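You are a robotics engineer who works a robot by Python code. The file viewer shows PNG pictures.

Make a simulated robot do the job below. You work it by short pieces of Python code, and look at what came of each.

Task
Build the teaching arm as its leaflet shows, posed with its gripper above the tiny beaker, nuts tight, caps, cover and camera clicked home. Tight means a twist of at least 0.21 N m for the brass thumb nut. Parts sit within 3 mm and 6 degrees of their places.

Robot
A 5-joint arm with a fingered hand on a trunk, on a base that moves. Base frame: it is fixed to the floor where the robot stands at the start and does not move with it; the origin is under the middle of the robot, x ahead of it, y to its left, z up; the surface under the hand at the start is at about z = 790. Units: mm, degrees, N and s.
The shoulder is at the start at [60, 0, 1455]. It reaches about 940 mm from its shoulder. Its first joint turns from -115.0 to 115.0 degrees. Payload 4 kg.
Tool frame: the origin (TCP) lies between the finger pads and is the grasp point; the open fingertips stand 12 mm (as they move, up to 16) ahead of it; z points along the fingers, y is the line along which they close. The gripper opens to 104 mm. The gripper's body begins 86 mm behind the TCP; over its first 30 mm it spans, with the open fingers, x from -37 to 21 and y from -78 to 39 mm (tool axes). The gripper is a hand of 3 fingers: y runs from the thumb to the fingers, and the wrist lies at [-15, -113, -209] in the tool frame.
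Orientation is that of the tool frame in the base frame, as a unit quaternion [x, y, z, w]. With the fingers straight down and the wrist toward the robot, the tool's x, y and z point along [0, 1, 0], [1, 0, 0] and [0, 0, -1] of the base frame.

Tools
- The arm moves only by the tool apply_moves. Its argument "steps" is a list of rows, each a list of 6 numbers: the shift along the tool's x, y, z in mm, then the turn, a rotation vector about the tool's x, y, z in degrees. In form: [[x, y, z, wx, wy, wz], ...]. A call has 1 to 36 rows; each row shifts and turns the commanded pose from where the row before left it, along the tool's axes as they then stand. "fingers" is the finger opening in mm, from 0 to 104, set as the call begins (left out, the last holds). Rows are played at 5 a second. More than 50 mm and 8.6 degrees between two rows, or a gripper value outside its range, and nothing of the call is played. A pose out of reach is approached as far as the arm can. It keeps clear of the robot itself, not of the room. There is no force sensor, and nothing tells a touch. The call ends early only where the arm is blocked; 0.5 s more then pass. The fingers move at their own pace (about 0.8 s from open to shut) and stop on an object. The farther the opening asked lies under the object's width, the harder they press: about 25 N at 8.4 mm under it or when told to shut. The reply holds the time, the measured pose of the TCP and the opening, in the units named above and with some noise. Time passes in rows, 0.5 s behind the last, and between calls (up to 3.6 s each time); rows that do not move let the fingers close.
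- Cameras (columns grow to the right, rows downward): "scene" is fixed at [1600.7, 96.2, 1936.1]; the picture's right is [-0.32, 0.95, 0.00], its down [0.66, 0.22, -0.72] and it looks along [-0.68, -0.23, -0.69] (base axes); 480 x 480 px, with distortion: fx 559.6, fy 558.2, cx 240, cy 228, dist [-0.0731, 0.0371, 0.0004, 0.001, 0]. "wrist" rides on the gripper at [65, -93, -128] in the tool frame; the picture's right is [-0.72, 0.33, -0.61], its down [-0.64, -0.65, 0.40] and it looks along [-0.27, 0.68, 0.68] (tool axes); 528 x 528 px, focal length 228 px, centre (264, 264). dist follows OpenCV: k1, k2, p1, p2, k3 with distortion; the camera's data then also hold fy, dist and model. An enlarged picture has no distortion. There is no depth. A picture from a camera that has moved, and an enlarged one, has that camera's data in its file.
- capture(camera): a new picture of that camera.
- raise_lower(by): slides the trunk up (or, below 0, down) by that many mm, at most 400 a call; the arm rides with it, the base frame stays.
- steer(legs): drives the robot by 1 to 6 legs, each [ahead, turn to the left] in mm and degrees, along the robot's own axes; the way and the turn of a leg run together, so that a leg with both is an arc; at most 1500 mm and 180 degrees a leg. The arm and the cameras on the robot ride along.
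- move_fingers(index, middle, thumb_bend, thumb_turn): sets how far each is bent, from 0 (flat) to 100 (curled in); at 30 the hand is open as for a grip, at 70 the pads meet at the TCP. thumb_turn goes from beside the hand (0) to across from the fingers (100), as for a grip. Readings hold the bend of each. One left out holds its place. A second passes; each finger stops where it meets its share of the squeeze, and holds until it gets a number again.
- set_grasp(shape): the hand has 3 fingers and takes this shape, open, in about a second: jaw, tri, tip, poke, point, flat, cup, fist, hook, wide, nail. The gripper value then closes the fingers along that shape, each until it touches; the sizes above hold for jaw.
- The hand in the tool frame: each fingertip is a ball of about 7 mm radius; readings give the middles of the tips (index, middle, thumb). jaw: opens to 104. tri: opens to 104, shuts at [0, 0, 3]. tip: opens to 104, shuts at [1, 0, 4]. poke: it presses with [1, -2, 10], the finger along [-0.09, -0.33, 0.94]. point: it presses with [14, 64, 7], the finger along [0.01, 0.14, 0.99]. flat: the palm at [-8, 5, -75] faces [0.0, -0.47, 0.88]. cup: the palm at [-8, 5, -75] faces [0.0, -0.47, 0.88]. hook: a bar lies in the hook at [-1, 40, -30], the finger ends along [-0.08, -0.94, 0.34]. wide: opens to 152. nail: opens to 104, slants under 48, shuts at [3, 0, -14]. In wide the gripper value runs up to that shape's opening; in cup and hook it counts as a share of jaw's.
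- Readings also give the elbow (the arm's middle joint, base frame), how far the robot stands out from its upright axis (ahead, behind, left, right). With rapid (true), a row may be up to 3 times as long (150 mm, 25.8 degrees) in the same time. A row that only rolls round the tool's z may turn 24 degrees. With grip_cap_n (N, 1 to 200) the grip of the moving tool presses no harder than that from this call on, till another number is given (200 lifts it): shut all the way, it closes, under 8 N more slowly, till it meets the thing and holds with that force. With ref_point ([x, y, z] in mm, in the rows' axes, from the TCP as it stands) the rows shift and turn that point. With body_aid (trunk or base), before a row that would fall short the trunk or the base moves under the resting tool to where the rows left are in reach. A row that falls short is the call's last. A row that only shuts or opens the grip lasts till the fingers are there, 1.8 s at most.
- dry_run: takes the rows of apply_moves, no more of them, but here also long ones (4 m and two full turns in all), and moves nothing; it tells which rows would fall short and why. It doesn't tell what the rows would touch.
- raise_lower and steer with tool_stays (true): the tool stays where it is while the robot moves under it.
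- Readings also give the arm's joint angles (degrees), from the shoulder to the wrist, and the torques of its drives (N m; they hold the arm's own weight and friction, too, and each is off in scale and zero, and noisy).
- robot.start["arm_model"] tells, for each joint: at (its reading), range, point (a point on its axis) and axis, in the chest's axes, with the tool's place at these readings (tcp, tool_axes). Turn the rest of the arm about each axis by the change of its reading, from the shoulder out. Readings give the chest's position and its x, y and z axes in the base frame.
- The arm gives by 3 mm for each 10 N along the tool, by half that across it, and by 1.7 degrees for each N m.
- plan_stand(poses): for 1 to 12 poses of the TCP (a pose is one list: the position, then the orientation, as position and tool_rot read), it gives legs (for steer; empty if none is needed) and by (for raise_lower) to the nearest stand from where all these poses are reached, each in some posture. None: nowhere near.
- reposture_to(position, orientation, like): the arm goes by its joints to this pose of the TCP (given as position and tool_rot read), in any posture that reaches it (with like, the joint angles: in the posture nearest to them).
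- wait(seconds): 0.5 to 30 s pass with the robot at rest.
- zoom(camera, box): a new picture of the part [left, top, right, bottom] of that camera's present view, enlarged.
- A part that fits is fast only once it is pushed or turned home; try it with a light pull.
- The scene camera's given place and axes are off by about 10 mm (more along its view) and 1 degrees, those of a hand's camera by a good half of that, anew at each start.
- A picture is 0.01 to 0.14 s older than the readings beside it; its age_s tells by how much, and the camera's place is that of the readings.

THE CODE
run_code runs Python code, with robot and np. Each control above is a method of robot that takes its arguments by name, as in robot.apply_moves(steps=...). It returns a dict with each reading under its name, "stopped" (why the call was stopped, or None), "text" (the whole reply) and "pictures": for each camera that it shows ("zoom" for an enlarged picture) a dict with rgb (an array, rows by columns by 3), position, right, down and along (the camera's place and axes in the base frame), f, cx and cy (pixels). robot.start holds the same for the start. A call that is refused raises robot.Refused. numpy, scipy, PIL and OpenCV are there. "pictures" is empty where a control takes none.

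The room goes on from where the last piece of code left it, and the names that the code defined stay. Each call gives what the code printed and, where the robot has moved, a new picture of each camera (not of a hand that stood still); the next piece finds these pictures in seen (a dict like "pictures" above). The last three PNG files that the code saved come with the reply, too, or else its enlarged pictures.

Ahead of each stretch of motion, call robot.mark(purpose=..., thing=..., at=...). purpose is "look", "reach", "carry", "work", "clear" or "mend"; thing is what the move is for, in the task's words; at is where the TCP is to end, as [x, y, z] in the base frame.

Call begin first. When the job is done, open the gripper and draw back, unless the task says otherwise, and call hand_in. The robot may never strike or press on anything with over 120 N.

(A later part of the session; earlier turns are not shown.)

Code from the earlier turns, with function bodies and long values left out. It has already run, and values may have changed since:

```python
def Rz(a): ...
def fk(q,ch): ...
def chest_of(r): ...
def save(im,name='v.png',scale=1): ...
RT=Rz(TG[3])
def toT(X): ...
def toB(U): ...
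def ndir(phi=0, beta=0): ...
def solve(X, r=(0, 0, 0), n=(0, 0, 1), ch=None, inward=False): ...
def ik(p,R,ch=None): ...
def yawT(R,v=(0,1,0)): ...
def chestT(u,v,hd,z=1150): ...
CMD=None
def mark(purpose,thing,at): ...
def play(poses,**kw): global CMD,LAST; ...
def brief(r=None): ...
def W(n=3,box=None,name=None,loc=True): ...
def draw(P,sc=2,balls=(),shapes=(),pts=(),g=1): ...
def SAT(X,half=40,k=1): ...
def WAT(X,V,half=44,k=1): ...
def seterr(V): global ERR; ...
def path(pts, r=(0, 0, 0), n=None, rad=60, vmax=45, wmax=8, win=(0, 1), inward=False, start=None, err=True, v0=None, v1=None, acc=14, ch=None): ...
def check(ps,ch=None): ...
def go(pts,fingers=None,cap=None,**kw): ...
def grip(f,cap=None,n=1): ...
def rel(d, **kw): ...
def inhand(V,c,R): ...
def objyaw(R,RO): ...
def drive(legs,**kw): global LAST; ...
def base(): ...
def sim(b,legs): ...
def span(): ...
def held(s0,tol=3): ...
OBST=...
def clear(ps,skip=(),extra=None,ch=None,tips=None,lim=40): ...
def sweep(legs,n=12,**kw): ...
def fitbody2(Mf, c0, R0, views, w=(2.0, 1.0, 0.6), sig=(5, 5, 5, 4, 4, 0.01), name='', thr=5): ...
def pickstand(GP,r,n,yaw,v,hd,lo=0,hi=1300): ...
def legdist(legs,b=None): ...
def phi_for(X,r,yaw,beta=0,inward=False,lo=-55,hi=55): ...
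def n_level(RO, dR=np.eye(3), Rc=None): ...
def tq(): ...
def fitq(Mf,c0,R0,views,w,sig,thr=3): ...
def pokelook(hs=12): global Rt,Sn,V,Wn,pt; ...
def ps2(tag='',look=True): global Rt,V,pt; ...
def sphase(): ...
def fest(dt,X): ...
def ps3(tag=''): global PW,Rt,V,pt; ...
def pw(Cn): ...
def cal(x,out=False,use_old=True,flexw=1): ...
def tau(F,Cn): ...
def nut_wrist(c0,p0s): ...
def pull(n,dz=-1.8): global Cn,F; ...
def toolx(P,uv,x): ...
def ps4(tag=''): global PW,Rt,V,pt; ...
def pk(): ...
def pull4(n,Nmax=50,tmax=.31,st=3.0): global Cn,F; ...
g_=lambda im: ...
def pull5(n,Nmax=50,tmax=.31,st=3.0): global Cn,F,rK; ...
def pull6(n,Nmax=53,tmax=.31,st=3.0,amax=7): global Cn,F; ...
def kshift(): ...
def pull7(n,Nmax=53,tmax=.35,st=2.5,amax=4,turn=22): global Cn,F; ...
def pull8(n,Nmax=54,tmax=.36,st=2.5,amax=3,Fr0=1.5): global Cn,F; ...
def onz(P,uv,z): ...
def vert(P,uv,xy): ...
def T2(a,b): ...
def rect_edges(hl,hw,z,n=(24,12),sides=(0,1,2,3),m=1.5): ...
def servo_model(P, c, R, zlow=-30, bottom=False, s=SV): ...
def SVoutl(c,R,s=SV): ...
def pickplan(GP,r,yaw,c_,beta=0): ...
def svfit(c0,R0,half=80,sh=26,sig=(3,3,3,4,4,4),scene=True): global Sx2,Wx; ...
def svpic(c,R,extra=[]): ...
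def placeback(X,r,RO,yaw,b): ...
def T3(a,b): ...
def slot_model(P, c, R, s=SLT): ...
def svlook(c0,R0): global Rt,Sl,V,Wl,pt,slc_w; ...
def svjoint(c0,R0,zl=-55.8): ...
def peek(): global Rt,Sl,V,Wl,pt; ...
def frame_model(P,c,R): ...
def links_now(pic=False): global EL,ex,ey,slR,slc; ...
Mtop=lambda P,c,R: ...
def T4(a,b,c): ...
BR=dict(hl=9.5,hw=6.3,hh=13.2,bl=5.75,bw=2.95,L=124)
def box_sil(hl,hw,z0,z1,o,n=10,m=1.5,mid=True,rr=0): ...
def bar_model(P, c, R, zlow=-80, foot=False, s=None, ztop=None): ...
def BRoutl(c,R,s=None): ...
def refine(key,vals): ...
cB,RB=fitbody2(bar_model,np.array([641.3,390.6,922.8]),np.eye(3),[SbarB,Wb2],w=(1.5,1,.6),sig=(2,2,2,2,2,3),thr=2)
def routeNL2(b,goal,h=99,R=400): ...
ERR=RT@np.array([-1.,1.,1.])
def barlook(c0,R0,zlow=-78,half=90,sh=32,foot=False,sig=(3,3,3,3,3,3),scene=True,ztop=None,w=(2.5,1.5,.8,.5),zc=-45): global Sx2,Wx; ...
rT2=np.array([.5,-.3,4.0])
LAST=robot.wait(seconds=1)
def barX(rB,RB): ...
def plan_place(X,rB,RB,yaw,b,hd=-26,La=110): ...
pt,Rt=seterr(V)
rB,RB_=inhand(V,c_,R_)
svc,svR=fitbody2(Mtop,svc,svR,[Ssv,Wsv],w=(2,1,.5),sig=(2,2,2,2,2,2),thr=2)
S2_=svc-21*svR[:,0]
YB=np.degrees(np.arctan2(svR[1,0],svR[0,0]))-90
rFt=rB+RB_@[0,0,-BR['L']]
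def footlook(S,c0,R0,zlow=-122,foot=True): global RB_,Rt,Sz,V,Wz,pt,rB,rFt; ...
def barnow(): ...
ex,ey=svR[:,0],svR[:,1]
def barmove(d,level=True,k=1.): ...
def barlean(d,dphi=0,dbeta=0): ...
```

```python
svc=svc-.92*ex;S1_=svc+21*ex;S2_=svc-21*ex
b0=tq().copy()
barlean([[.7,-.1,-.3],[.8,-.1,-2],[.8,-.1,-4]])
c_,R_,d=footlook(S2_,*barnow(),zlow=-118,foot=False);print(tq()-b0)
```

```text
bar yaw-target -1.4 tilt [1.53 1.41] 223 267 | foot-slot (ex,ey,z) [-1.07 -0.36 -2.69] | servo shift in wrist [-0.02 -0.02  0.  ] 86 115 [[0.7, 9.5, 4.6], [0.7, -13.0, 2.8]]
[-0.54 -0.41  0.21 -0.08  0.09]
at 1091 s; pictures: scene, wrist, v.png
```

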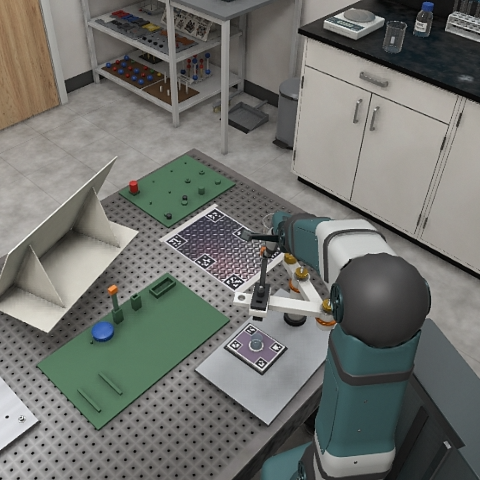

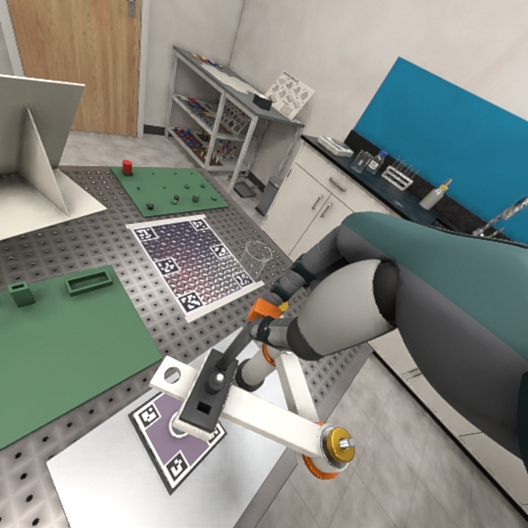

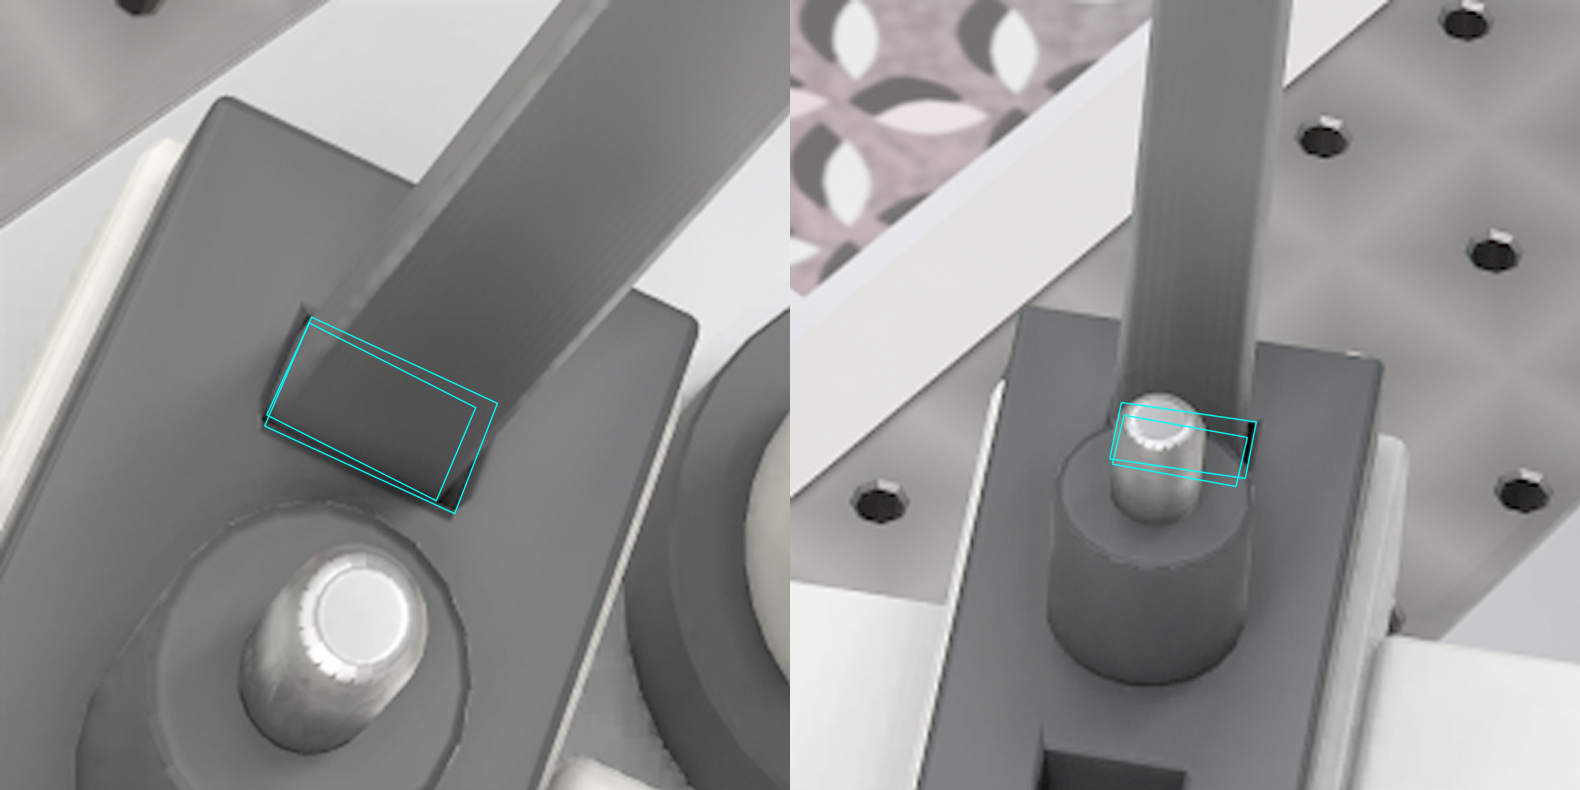

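```python
def bar_down(S,hend=43.5,dphi=-1.2,dbeta=0):
    global ERR
    ERR=pt-CMD[0];p0,R0=CMD;n0=R0.T@[0,0,-1.];f_=np.degrees(np.arctan2(-n0[0],n0[2]));b_=np.degrees(np.arcsin(n0[1]))
    h0=(svR.T@(toT(pt+Rt@rB)-S))[2];ax=svR[:,2]
    ps=path([S+ax*(h0-10),S+ax*(h0-30),S+ax*hend],r=rB,n=ndir(f_+dphi,b_+dbeta),win=(0,.4),vmax=11,rad=5,v0=3,v1=3,acc=5);check(ps);print('tips end',[toT(ps[-1][0]+ERR+ps[-1][1]@np.array(t)).round(1) for t in LAST['fingertips'][::2]])
    return ps
ps=bar_down(S2_,dbeta=1.0)
k=len(ps)//2
play(ps);print(tq()-b0,LAST['fingertips'])
V=W();pt,Rt=seterr(V)
Wz=WAT(toB(svc+[0,0,20]),V,70,2);Sz=SAT(toB(svc+[0,0,-10]),34,2)
save(np.hstack([draw(Wz,1.5,g=.6)[:790,:790],draw(Sz,1.65,g=.7)[:790,:790]]))
```

```text
rows 11 q range [105.27  -0.13 128.41  -5.94  23.05] [105.5    9.85 131.43   5.73  24.2 ] ok
tips end [array([ 437.5,  683.7, 1036. ]), array([ 456.7,  695.7, 1035.7])]
[-0.36 -2.76  1.46 -0.13  0.05] [[0.7, 9.5, 4.6], [-9.2, -2.6, -58.7], [0.7, -13.0, 2.8]]
locate n 85 rms 0.34 shift(T) [-1.12 -1.76  0.7 ] rot [-0.03 -0.13  0.01]
true T [ 444.96  690.29 1040.87] ERR(T) [-0.45 -1.94  1.59] rot err(T) [-0.43 -0.08 -0.08]
at 1094 s; pictures: scene, wrist, v.png
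```

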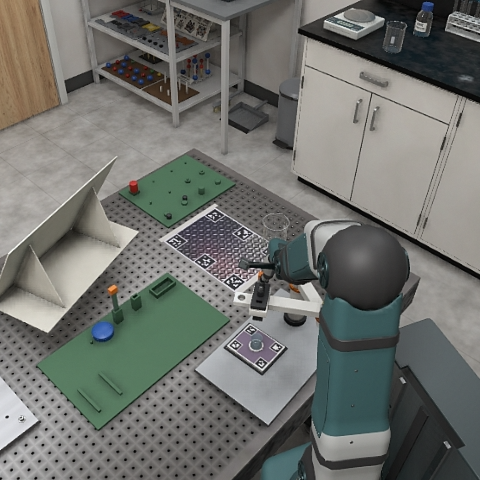

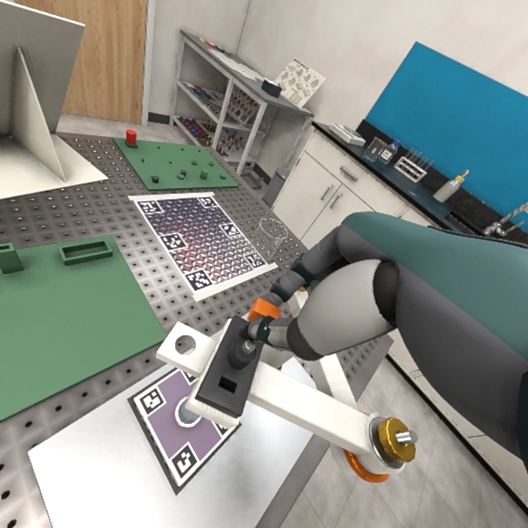

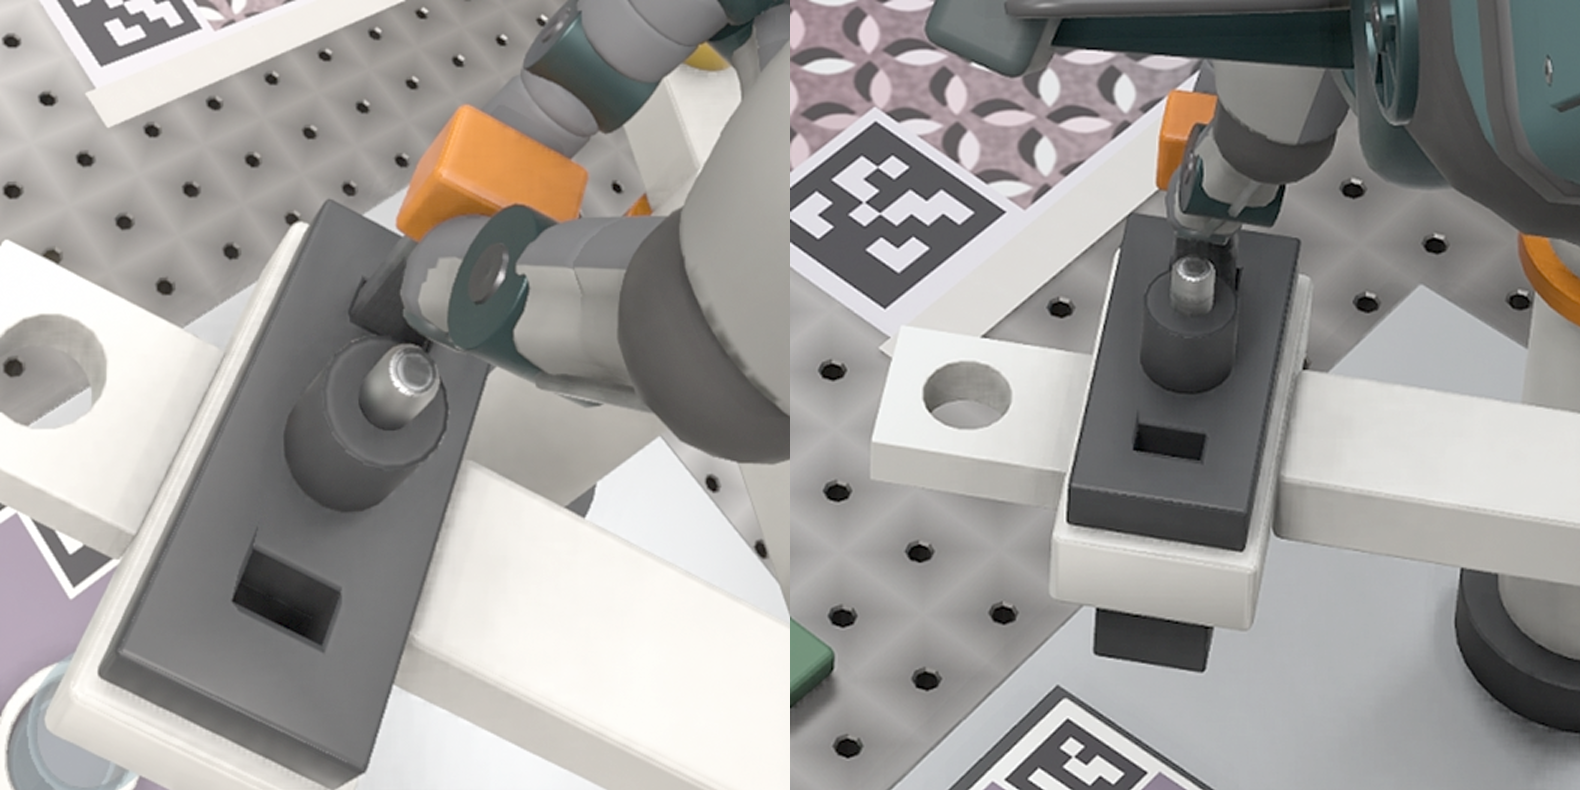

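```python
mark('clear','finger bar',CMD[0]+[0,0,50])
grip(30,None,3)
rel([[0,0,50]],vmax=22,v0=8);brief()
V=W();pt,Rt=seterr(V)
def headfit(S):
    global Wz,Sz
    Wz=WAT(toB(S+[0,0,8]),V,50,2);Sz=SAT(toB(svc+[0,0,-35]),40,2)
    Mh=lambda P,c,R:(lambda X,T:(X[X[:,2]>-16],T[X[:,2]>-16]))(*bar_model(P,c,R))
    c,R,n,m=fitq(Mh,S+[0,0,15.2],Rz(YB),[Wz,SAT(toB(S+[0,0,8]),14,2)],(2,1,.5),(2,2,3,1,1,3),thr=2)
    print('head - slot',(svR.T@(c-S)).round(2),'yaw %.1f'%np.degrees(np.arctan2(R[1,0],R[0,0])),n,m)
    save(np.hstack([draw(Wz,1.5,(),BRoutl(c,R),g=.6)[:790,:790],draw(Sz,1.65,(),BRoutl(c,R),g=.7)[:790,:790]]));return c,R
hc2,hR2=headfit(S2_)
b=base();GPb=np.array([641.3,390.7,916.2])
def back_legs(b,u,hd=-1.5,La=110):
    g=sim(b,[[-La,hd-b[2]]]);return [[-La,hd-b[2]],[(u-g[0])/np.cos(np.radians(hd)),0]]
u0=pickstand(GPb,rT2,ndir(16,-2),-90.7,1143,-1.5,lo=0,hi=700)[0];legs=back_legs(b,u0);print(legs,sim(b,legs));legdist(legs);sweep(legs)
```

```text
t 1097 T [ 447.22  691.26 1090.9 ] gap 30.3 q [105.3   3.7 128.6   3.3  23.4] yawT -149.3 tips [[-0.4, 22.1, 3.6], [-8.6, -4.0, -46.5], [0.0, -22.6, 3.3]] bend [58.0, 93.0, 59.0, 100.0]
   meas-cmd (T) [ 1.81 -0.97  1.62] rot [-0.12 -0.37 -0.09] tq [ -0.18 -13.52  -5.76  -0.71   0.03]
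locate n 114 rms 0.18 shift(T) [ 0.87 -0.98 -0.62] rot [ 0.03 -0.01  0.12]
true T [ 445.37  690.24 1089.52] ERR(T) [-0.04 -1.99  0.24] rot err(T) [-0.16 -0.34 -0.12]
head - slot [ 0.85 -0.17 16.52] yaw -59.5 65 92
[[-110, np.float64(24.207256439518627)], [np.float64(-294.19641939106134), 0]] [ 296.85 1140.2    -1.5 ]
min dist to leg 385, to table edge 236
sweep clearance 50 at [ 697.07 1106.82  -25.71] end [ 296.85 1140.2    -1.5 ]
at 1097 s; pictures: scene, wrist, v.png
```

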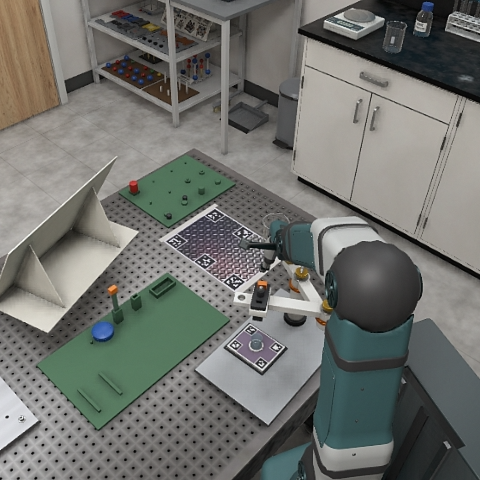

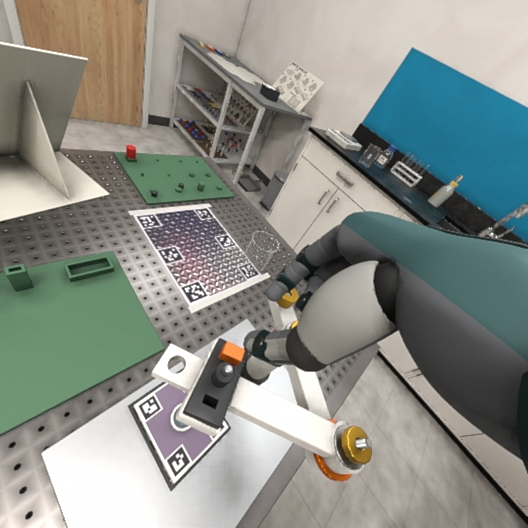

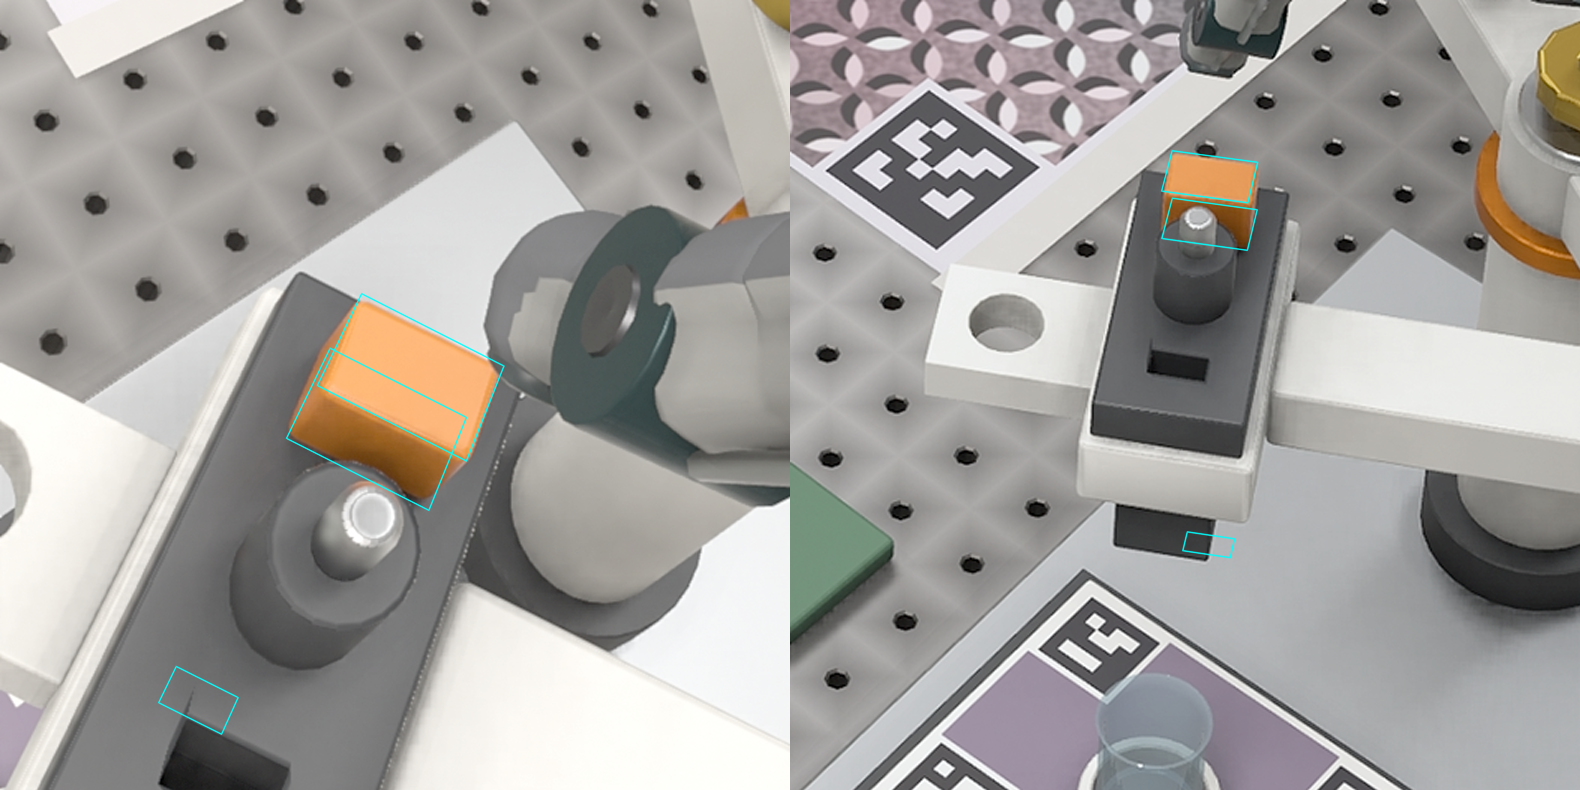

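```python
OBST['head2']=(*S2_[:2],890,1016,11)
mark('reach','finger bar',toB(GPb))
b=drive(legs)
ERR=RT@np.array([-1.4,-.6,.3]);rT2=np.array([.4,-2.1,3.7])
f0=phi_for(GPb,rT2,-92.0,beta=-1.5);print('phi',f0)
X0=toT(CMD[0]+ERR+CMD[1]@rT2);print(X0)
ps=path([[520,490,1075],GPb+[0,0,75],GPb+[0,0,26]],r=rT2,n=ndir(f0,-1.5),win=(0,.8),rad=70,v1=3);check(ps)
if clear(ps)>3:
    play(ps,fingers=32);brief()
V=W();pt,Rt=seterr(V);print('yaw',yawT(Rt))
c_,R_=barlook(cB,RB)
```

```text
base [ 289.54 1138.63   -1.41] stopped None
phi 17.48135634751122
[ 236.66  658.3  1085.59]
rows 17 q range [69.57  4.14 47.2   3.11 23.3 ] [105.22  67.13 128.42  25.35  26.83] ok
clear {'fingB': (13, 17, 12)}
t 1104 T [642.21 389.36 946.7 ] gap 31.6 q [69.5 66.8 47.3 24.  27. ] yawT -92.1 tips [[0.0, 23.5, 4.7], [-8.6, -4.0, -46.5], [0.3, -24.1, 2.7]] bend [57.0, 93.0, 58.0, 100.0]
   meas-cmd (T) [1.07 0.02 1.34] rot [-0.08 -0.1  -0.11] tq [  0.09 -33.99  -6.52  -0.59  -0.01]
locate n 104 rms 0.24 shift(T) [-1.71  0.54  1.99] rot [-0.02 -0.05 -0.07]
true T [639.39 388.65 947.47] ERR(T) [-1.75 -0.69  2.11] rot err(T) [-0.02 -0.26 -0.03]
yaw -92.04168031481052
bar [641.55 390.41 922.9 ] yaw -0.02 tilt [ 0.16 -0.24] 165 191 foot [641.2  390.94 798.31]
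at 1104 s; pictures: scene, wrist, v.png
```

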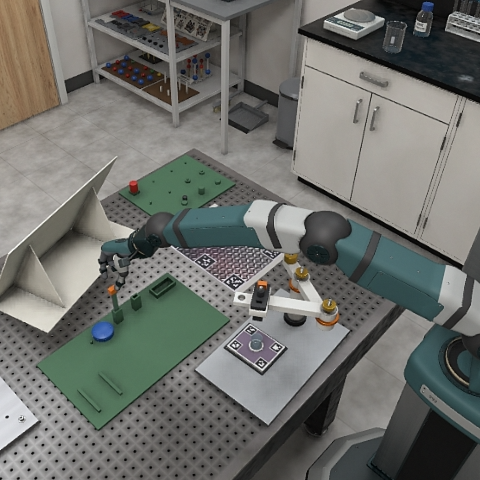

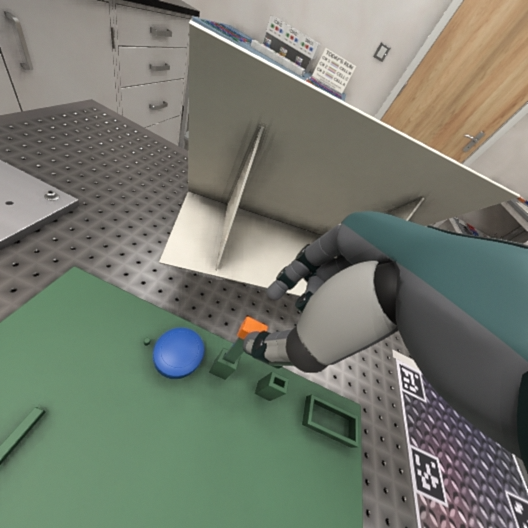

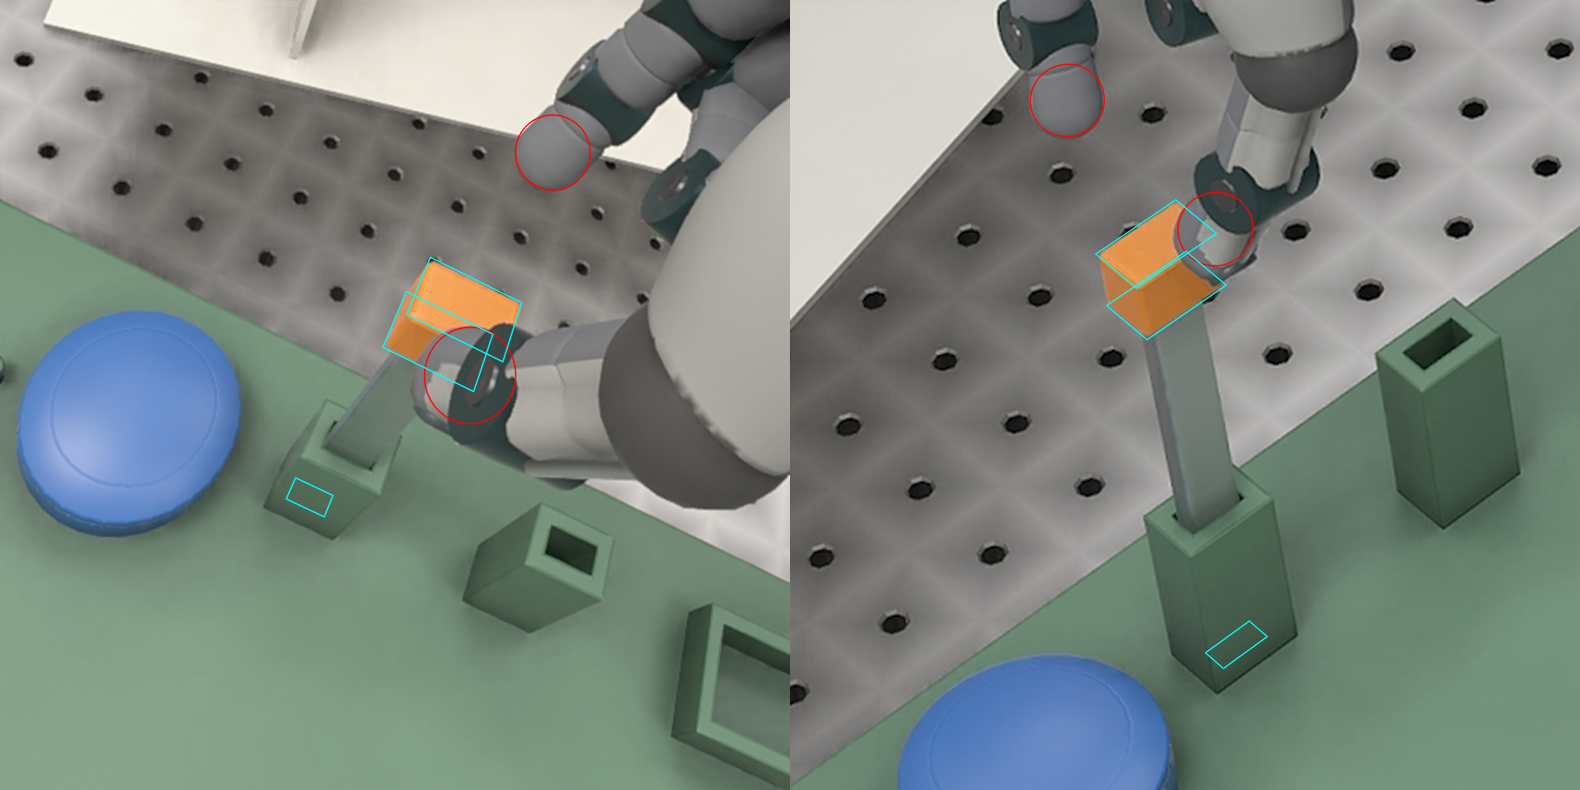

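```python
Wcov2=WAT(toB([693,395,808]),V,40,2)
GPb=np.array([641.5,390.6,916.0])
go([GPb],r=rT2,vmax=13,v1=3)
V=W();pt,Rt=seterr(V);g=toT(pt+Rt@rT2);print('off',g-GPb)
if np.abs(g-GPb).max()>1.1: rel(GPb-g,vmax=4)
grip(0,8,3);LAST=robot.wait(seconds=1);brief()
V=W();pt,Rt=seterr(V);c_,R_=barlook(cB,RB);rB,RB_=inhand(V,c_,R_);print(rB)
off=(GPb-c_)*[1,1,0];s0=span()
if 19<s0<27 and np.abs(off).max()<3.5:
    mark('carry','finger bar',toB(S1_+[0,0,36]))
    rel([off*.8+[0,0,4],off+[0,0,50],off+[0,2,75]],vmax=14,v0=3,rad=4);brief()
    V=W();pt,Rt=seterr(V);c_,R_=barlook(toT(pt+Rt@rB),Rz(0),zlow=-122,foot=True,half=100,sh=36,zc=-60,w=(5,3,1.5,.8,.5));rB,RB_=inhand(V,c_,R_);print(rB)
```

```text
locate n 93 rms 0.29 shift(T) [-1.92  0.04  0.36] rot [-0.01 -0.07  0.01]
true T [639.58 389.01 919.41] ERR(T) [-2.11 -0.32  2.06] rot err(T) [-0.01 -0.26 -0.16]
off [-0.34  0.37 -0.04]
t 1108 T [641.32 389.41 918.4 ] gap 7.7 q [69.5 69.5 46.9 21.9 27. ] yawT -92.1 tips [[0.4, 11.3, 3.8], [-7.3, -2.7, -58.0], [0.0, -12.0, 3.0]] bend [66.0, 100.0, 68.0, 100.0]
   meas-cmd (T) [-0.37  0.08  1.04] rot [ 0.05 -0.19 -0.21] tq [ -0.71 -35.28  -6.39  -0.71   0.01]
locate n 95 rms 0.28 shift(T) [-1.99  0.08  0.26] rot [-0.02 -0.07  0.01]
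true T [639.31 389.01 919.48] ERR(T) [-2.39 -0.33  2.13] rot err(T) [ 0.01 -0.27 -0.18]
bar [641.86 388.1  923.77] yaw 0.92 tilt [ 0.4  -1.27] 160 180 foot [640.98 390.86 799.2 ]
[ 3.76  0.93 -3.28]
t 1110 T [640.92 393.6  995.2 ] gap 9.4 q [69.4 61.7 49.3 27.2 27.1] yawT -92.0 tips [[0.4, 11.3, 3.8], [-7.3, -2.7, -58.0], [0.9, -12.4, 2.4]] bend [66.0, 100.0, 66.0, 100.0]
   meas-cmd (T) [-0.41 -0.23  2.84] rot [ 0.03 -0.19 -0.18] tq [ -0.66 -33.28  -6.24  -0.62   0.  ]
locate n 137 rms 0.23 shift(T) [-1.72  0.86  0.68] rot [-0.04 -0.    0.13]
true T [639.19 393.47 994.91] ERR(T) [-2.15 -0.37  2.56] rot err(T) [-0.02 -0.32 -0.19]
bar [641.78 392.28 999.47] yaw 1.38 tilt [-0.46 -3.33] 184 218 foot [642.78 399.53 875.09]
[ 3.89  1.22 -3.51]
at 1110 s; pictures: scene, wrist, v.png
```

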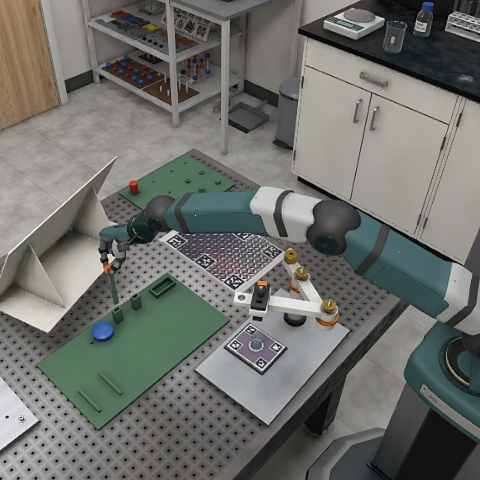

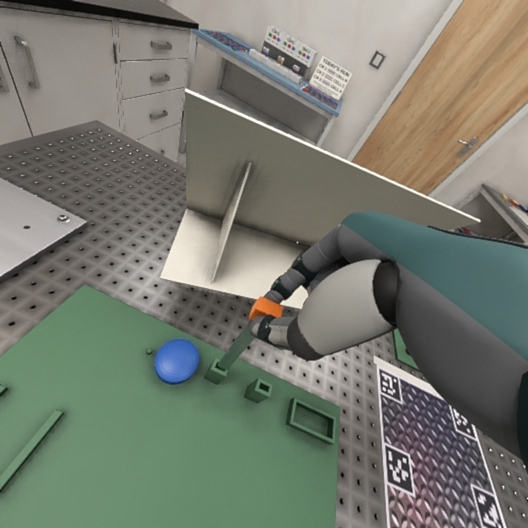

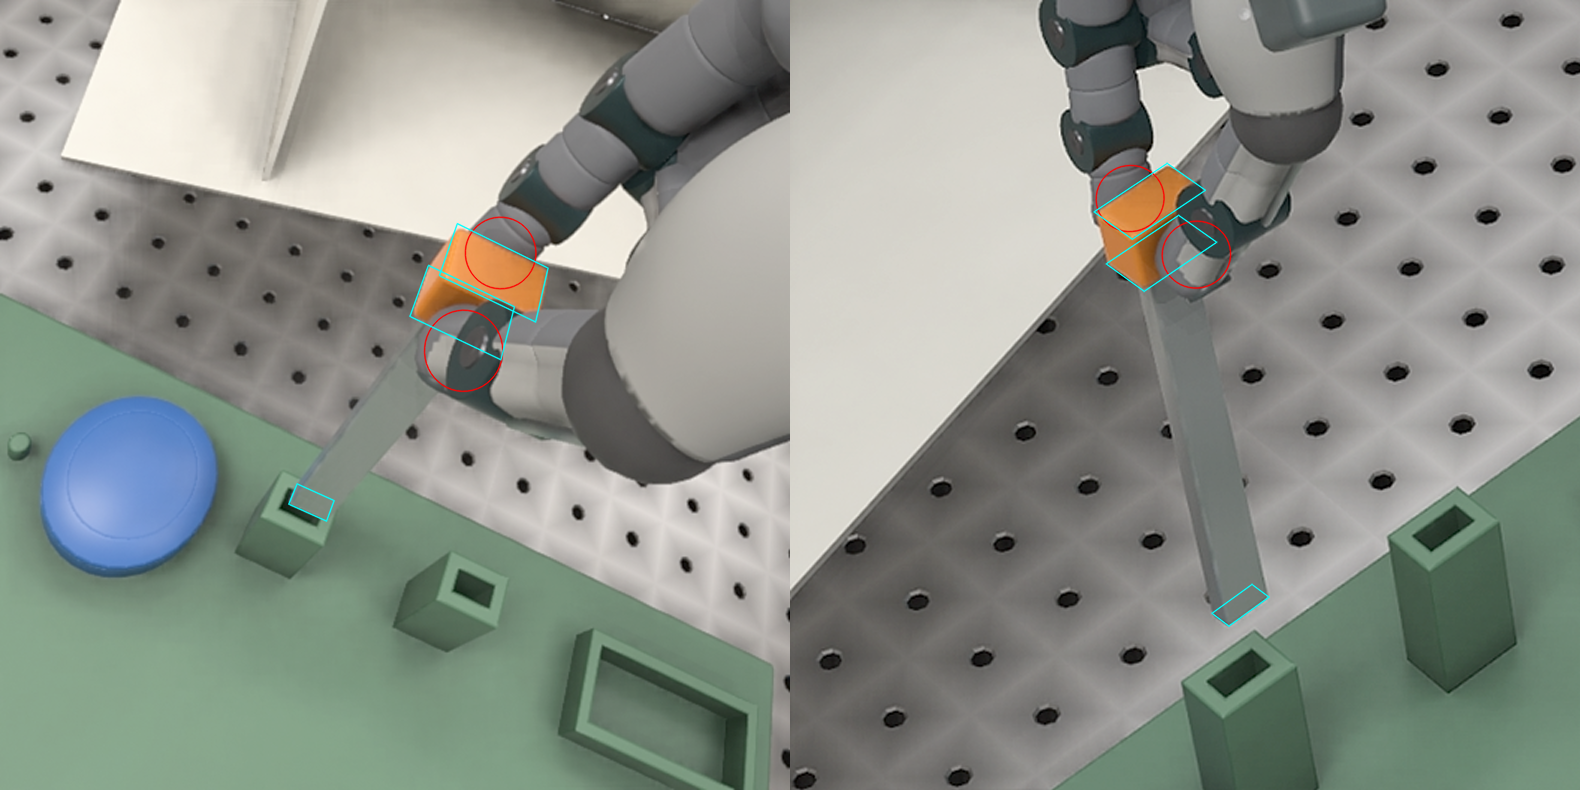

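```python
OBST['fingB']=(641.3,391,797,843,13)
b=base();XH=S1_+[0,0,BR['L']+6]
legs,g=plan_place(XH,rB,RB_,YB,b,hd=-25,La=70)
c2=chestT(*g);qc=ik(*solve(toB(XH+[0,0,42]),rB,-RB_[:,2],c2),c2);pc,Rc=fk(qc,chest_of(LAST));print('before drive',toT(pc))
X0=toT(CMD[0]+CMD[1]@rB);XE_=toT(pc+Rc@rB)
ps=path([X0+[-25,10,110],[(X0[0]+XE_[0])/2,X0[1]+90,XE_[2]],XE_],r=rB,n=-RB_[:,2],rad=120,vmax=40,err=False,acc=9)
legdist(legs)
if check(ps) and clear(ps,extra=barX(rB,RB_))>15:
    play(ps);held(s0,4)
    if sweep(legs,extra=barX(rB,RB_))>12: b=drive(legs)
brief()
V=W();pt,Rt=seterr(V);c_,R_=barlook(toT(pt+Rt@rB),RT.T@Rt@RB_,zlow=-122,foot=True,half=100,sh=40,zc=-70,w=(5,3,1.5,.8,.5));rB,RB_=inhand(V,c_,R_);print(rB)
```

```text
legs [[362.5, 0.0], [70.0, -23.6]] goal [ 719.8 1113.8  -25. ] q [array([106.,   8., 136.,  -9.,  25.]), array([106.,  -3., 130.,   9.,  25.]), array([106.,  -7., 125.,  17.,  25.])]
before drive [ 232.97  678.87 1170.17]
min dist to leg 381, to table edge 243
rows 20 q range [69.4  -6.85 49.27 16.26 25.05] [106.34  61.99 125.67  30.19  26.8 ] ok
clear {'fingB': (32, 0, 39)}
sweep clearance 30 at [ 719.77 1113.8   -25.  ] end [ 719.77 1113.8   -25.  ]
base [ 718.47 1115.53  -25.31] stopped None
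t 1118 T [ 479.83  717.13 1170.9 ] gap 9.4 q [106.4  -6.8 125.4  16.4  24.8] yawT -151.4 tips [[0.4, 11.3, 3.8], [-7.3, -2.7, -58.0], [0.9, -12.4, 2.4]] bend [67.0, 100.0, 66.0, 100.0]
   meas-cmd (T) [0. 0. 0.] rot [0. 0. 0.] tq [  0.29 -10.92  -6.31  -0.75   0.01]
locate n 143 rms 0.16 shift(T) [-0.12  0.54 -0.56] rot [-0.02 -0.18  0.1 ]
true T [ 478.43  715.45 1170.52] ERR(T) [-1.4  -1.68 -0.38] rot err(T) [-0.18 -0.09  0.02]
bar [ 480.15  713.67 1176.49] yaw -60.37 tilt [1.16 0.28] 151 204 foot [ 477.63  713.05 1051.91]
[ 4.08 -0.12 -5.  ]
at 1118 s; pictures: scene, wrist, v.png
```

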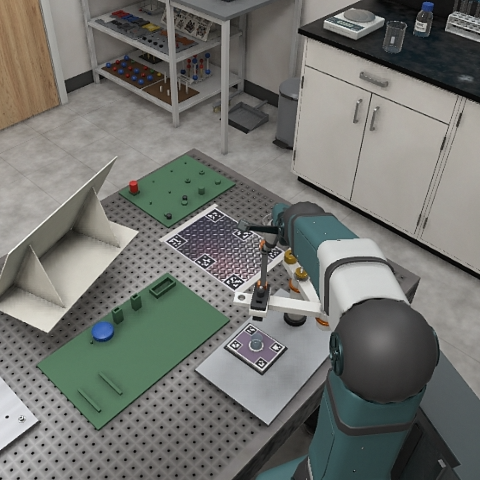

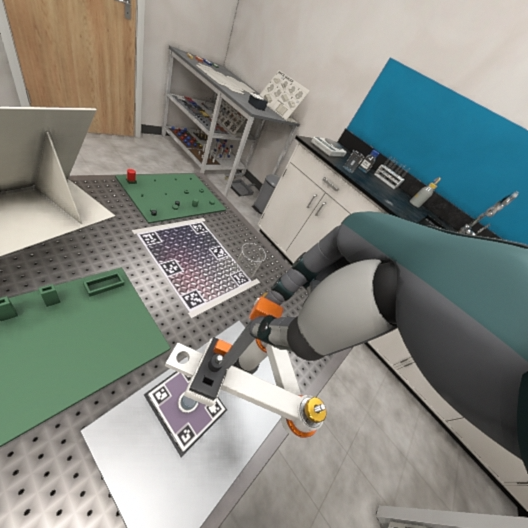

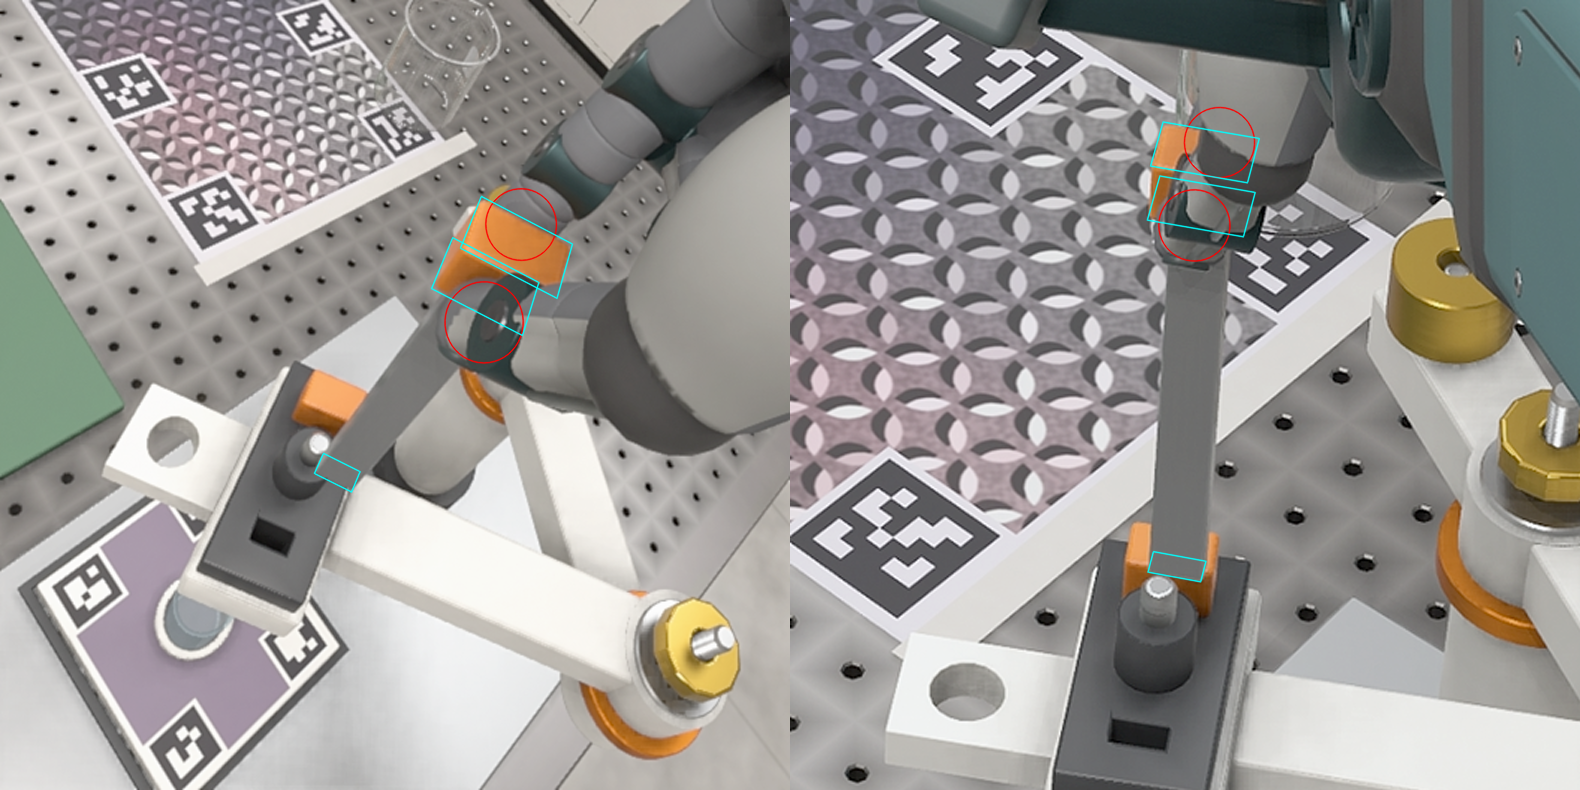

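```python
Wsv=WAT(toB(svc),V,50,3);Ssv=SAT(toB(svc+[0,0,5]),24,2)
def Mtop2(P,c,R):
    X,T=servo_model(P,c,R,0);k=X[:,0]>-9;return X[k],T[k]
cw,Rw=fitbody2(Mtop2,svc,svR,[Ssv,Wsv],w=(2,1,.5),sig=(2,2,.2,.1,.1,1),thr=2)
svc=cw;svR=Rw;ex,ey=svR[:,0],svR[:,1];S1_=svc+21*ex;S2_=svc-21*ex;YB=np.degrees(np.arctan2(svR[1,0],svR[0,0]))-90
c_,R_=barlook(c_+[0,0,-1.2],R_,zlow=-122,foot=True,half=100,sh=40,zc=-70,w=(2,1.2,.8,.5),sig=(2,2,.15,2,2,3));rB,RB_=inhand(V,c_,R_);print(rB)
rFt=rB+RB_@[0,0,-BR['L']]
nB=n_level(RB_,Rt@CMD[1].T);fB=np.degrees(np.arctan2(-nB[0],nB[2]));bB=np.degrees(np.arcsin(nB[1]))
e=objyaw(solve(toB(S1_+[0,0,4])-ERR,rFt,nB)[1],RB_)-YB;df=np.clip(e/1.5*.6,-1.2,1.2);print('yaw err',e,'dphi',df)
ps=path([S1_+[0,0,34],S1_+[0,0,4]],r=rFt,n=ndir(fB+df,bB),win=(0,.6),vmax=12,rad=8,v1=2,acc=6);check(ps)
play(ps);Mtop_=Mtop;Mtop=Mtop2
c_,R_,d=footlook(S1_,*barnow())
```

```text
c [ 466.06  700.41 1000.42] yaw 31.89 tilt(u,v) [ 0.61 -0.73] inl 143 / 192 med 0.11
bar [ 480.36  713.73 1176.68] yaw -60.63 tilt [1.32 0.35] 155 197 foot [ 477.49  712.97 1052.12]
[ 4.19 -0.32 -5.19]
yaw err -2.745260314692487 dphi -1.0981041258769948
rows 7 q range [105.59  -6.78 125.44  10.03  24.28] [106.4   -2.24 128.6   16.22  24.75] ok
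bar yaw-target -1.6 tilt [-0.26 -0.24] 270 342 | foot-slot (ex,ey,z) [-0.91 -0.22  2.57] | servo shift in wrist [-0.08 -0.16  0.  ] 70 75 [[0.4, 11.3, 3.8], [0.9, -12.4, 2.4]]
at 1120 s; pictures: scene, wrist, v.png
```

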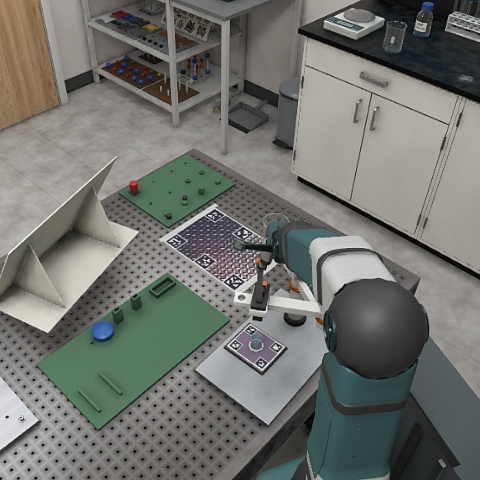

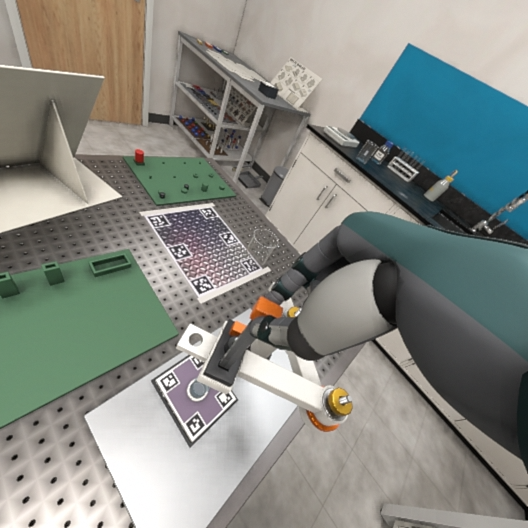

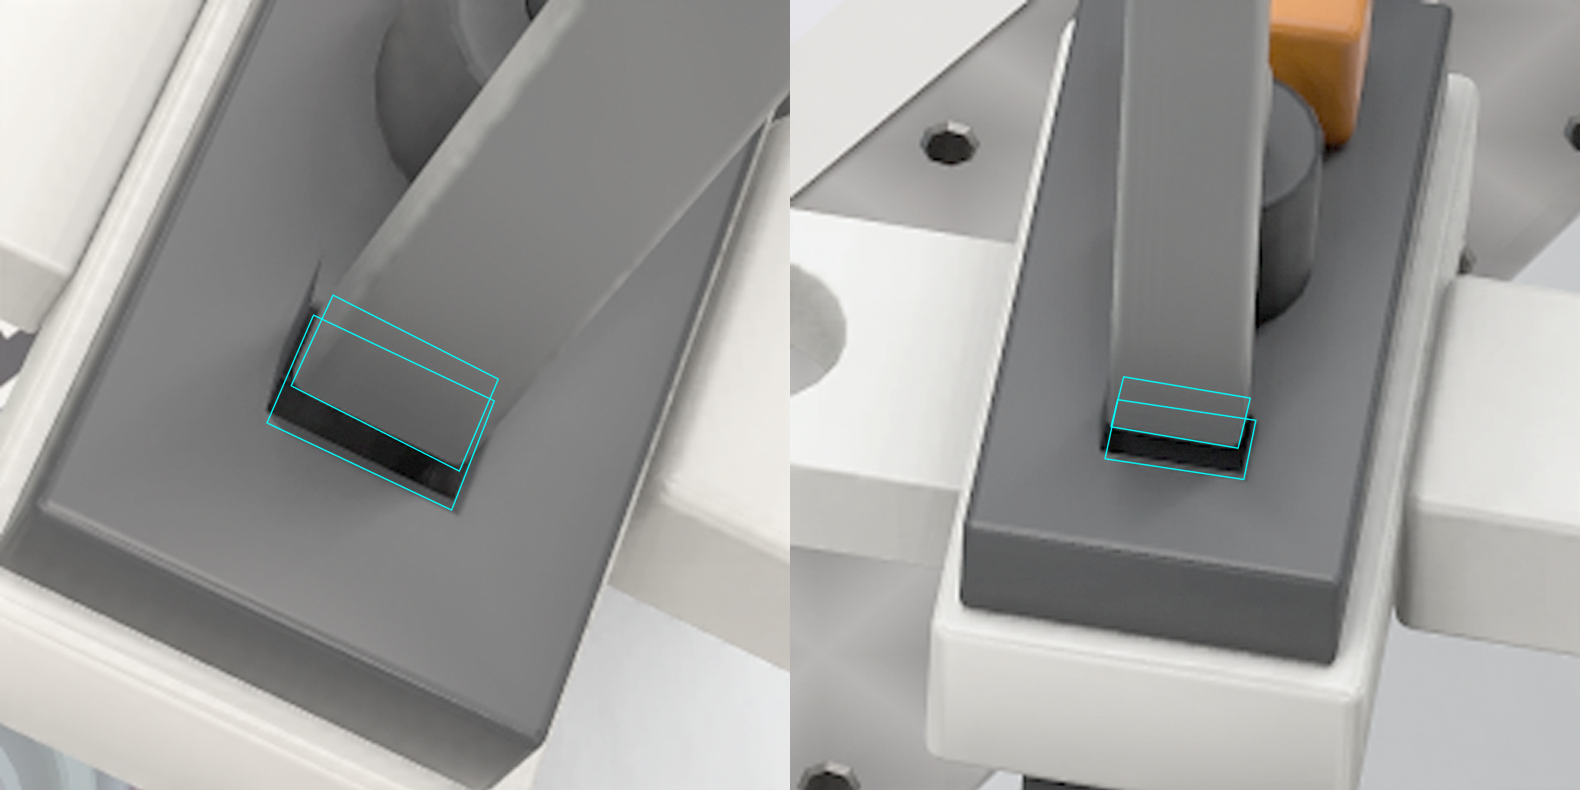

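```python
b0=tq().copy()
barlean([[.4,.1,-1.2],[.45,.1,-3.2],[.45,.1,-5.6]])
c_,R_,d=footlook(S1_,*barnow(),zlow=-118,foot=False);print(tq()-b0,rB)
```

```text
bar yaw-target 0.0 tilt [-0.36 -0.06] 211 256 | foot-slot (ex,ey,z) [ 1.06 -0.54 -1.55] | servo shift in wrist [-0.07 -0.14  0.  ] 76 83 [[0.4, 11.3, 3.8], [0.9, -12.4, 2.4]]
[ 0.12 -0.14  0.25 -0.01 -0.08] [ 4.16 -0.38 -5.2 ]
at 1121 s; pictures: scene, wrist, v.png
```

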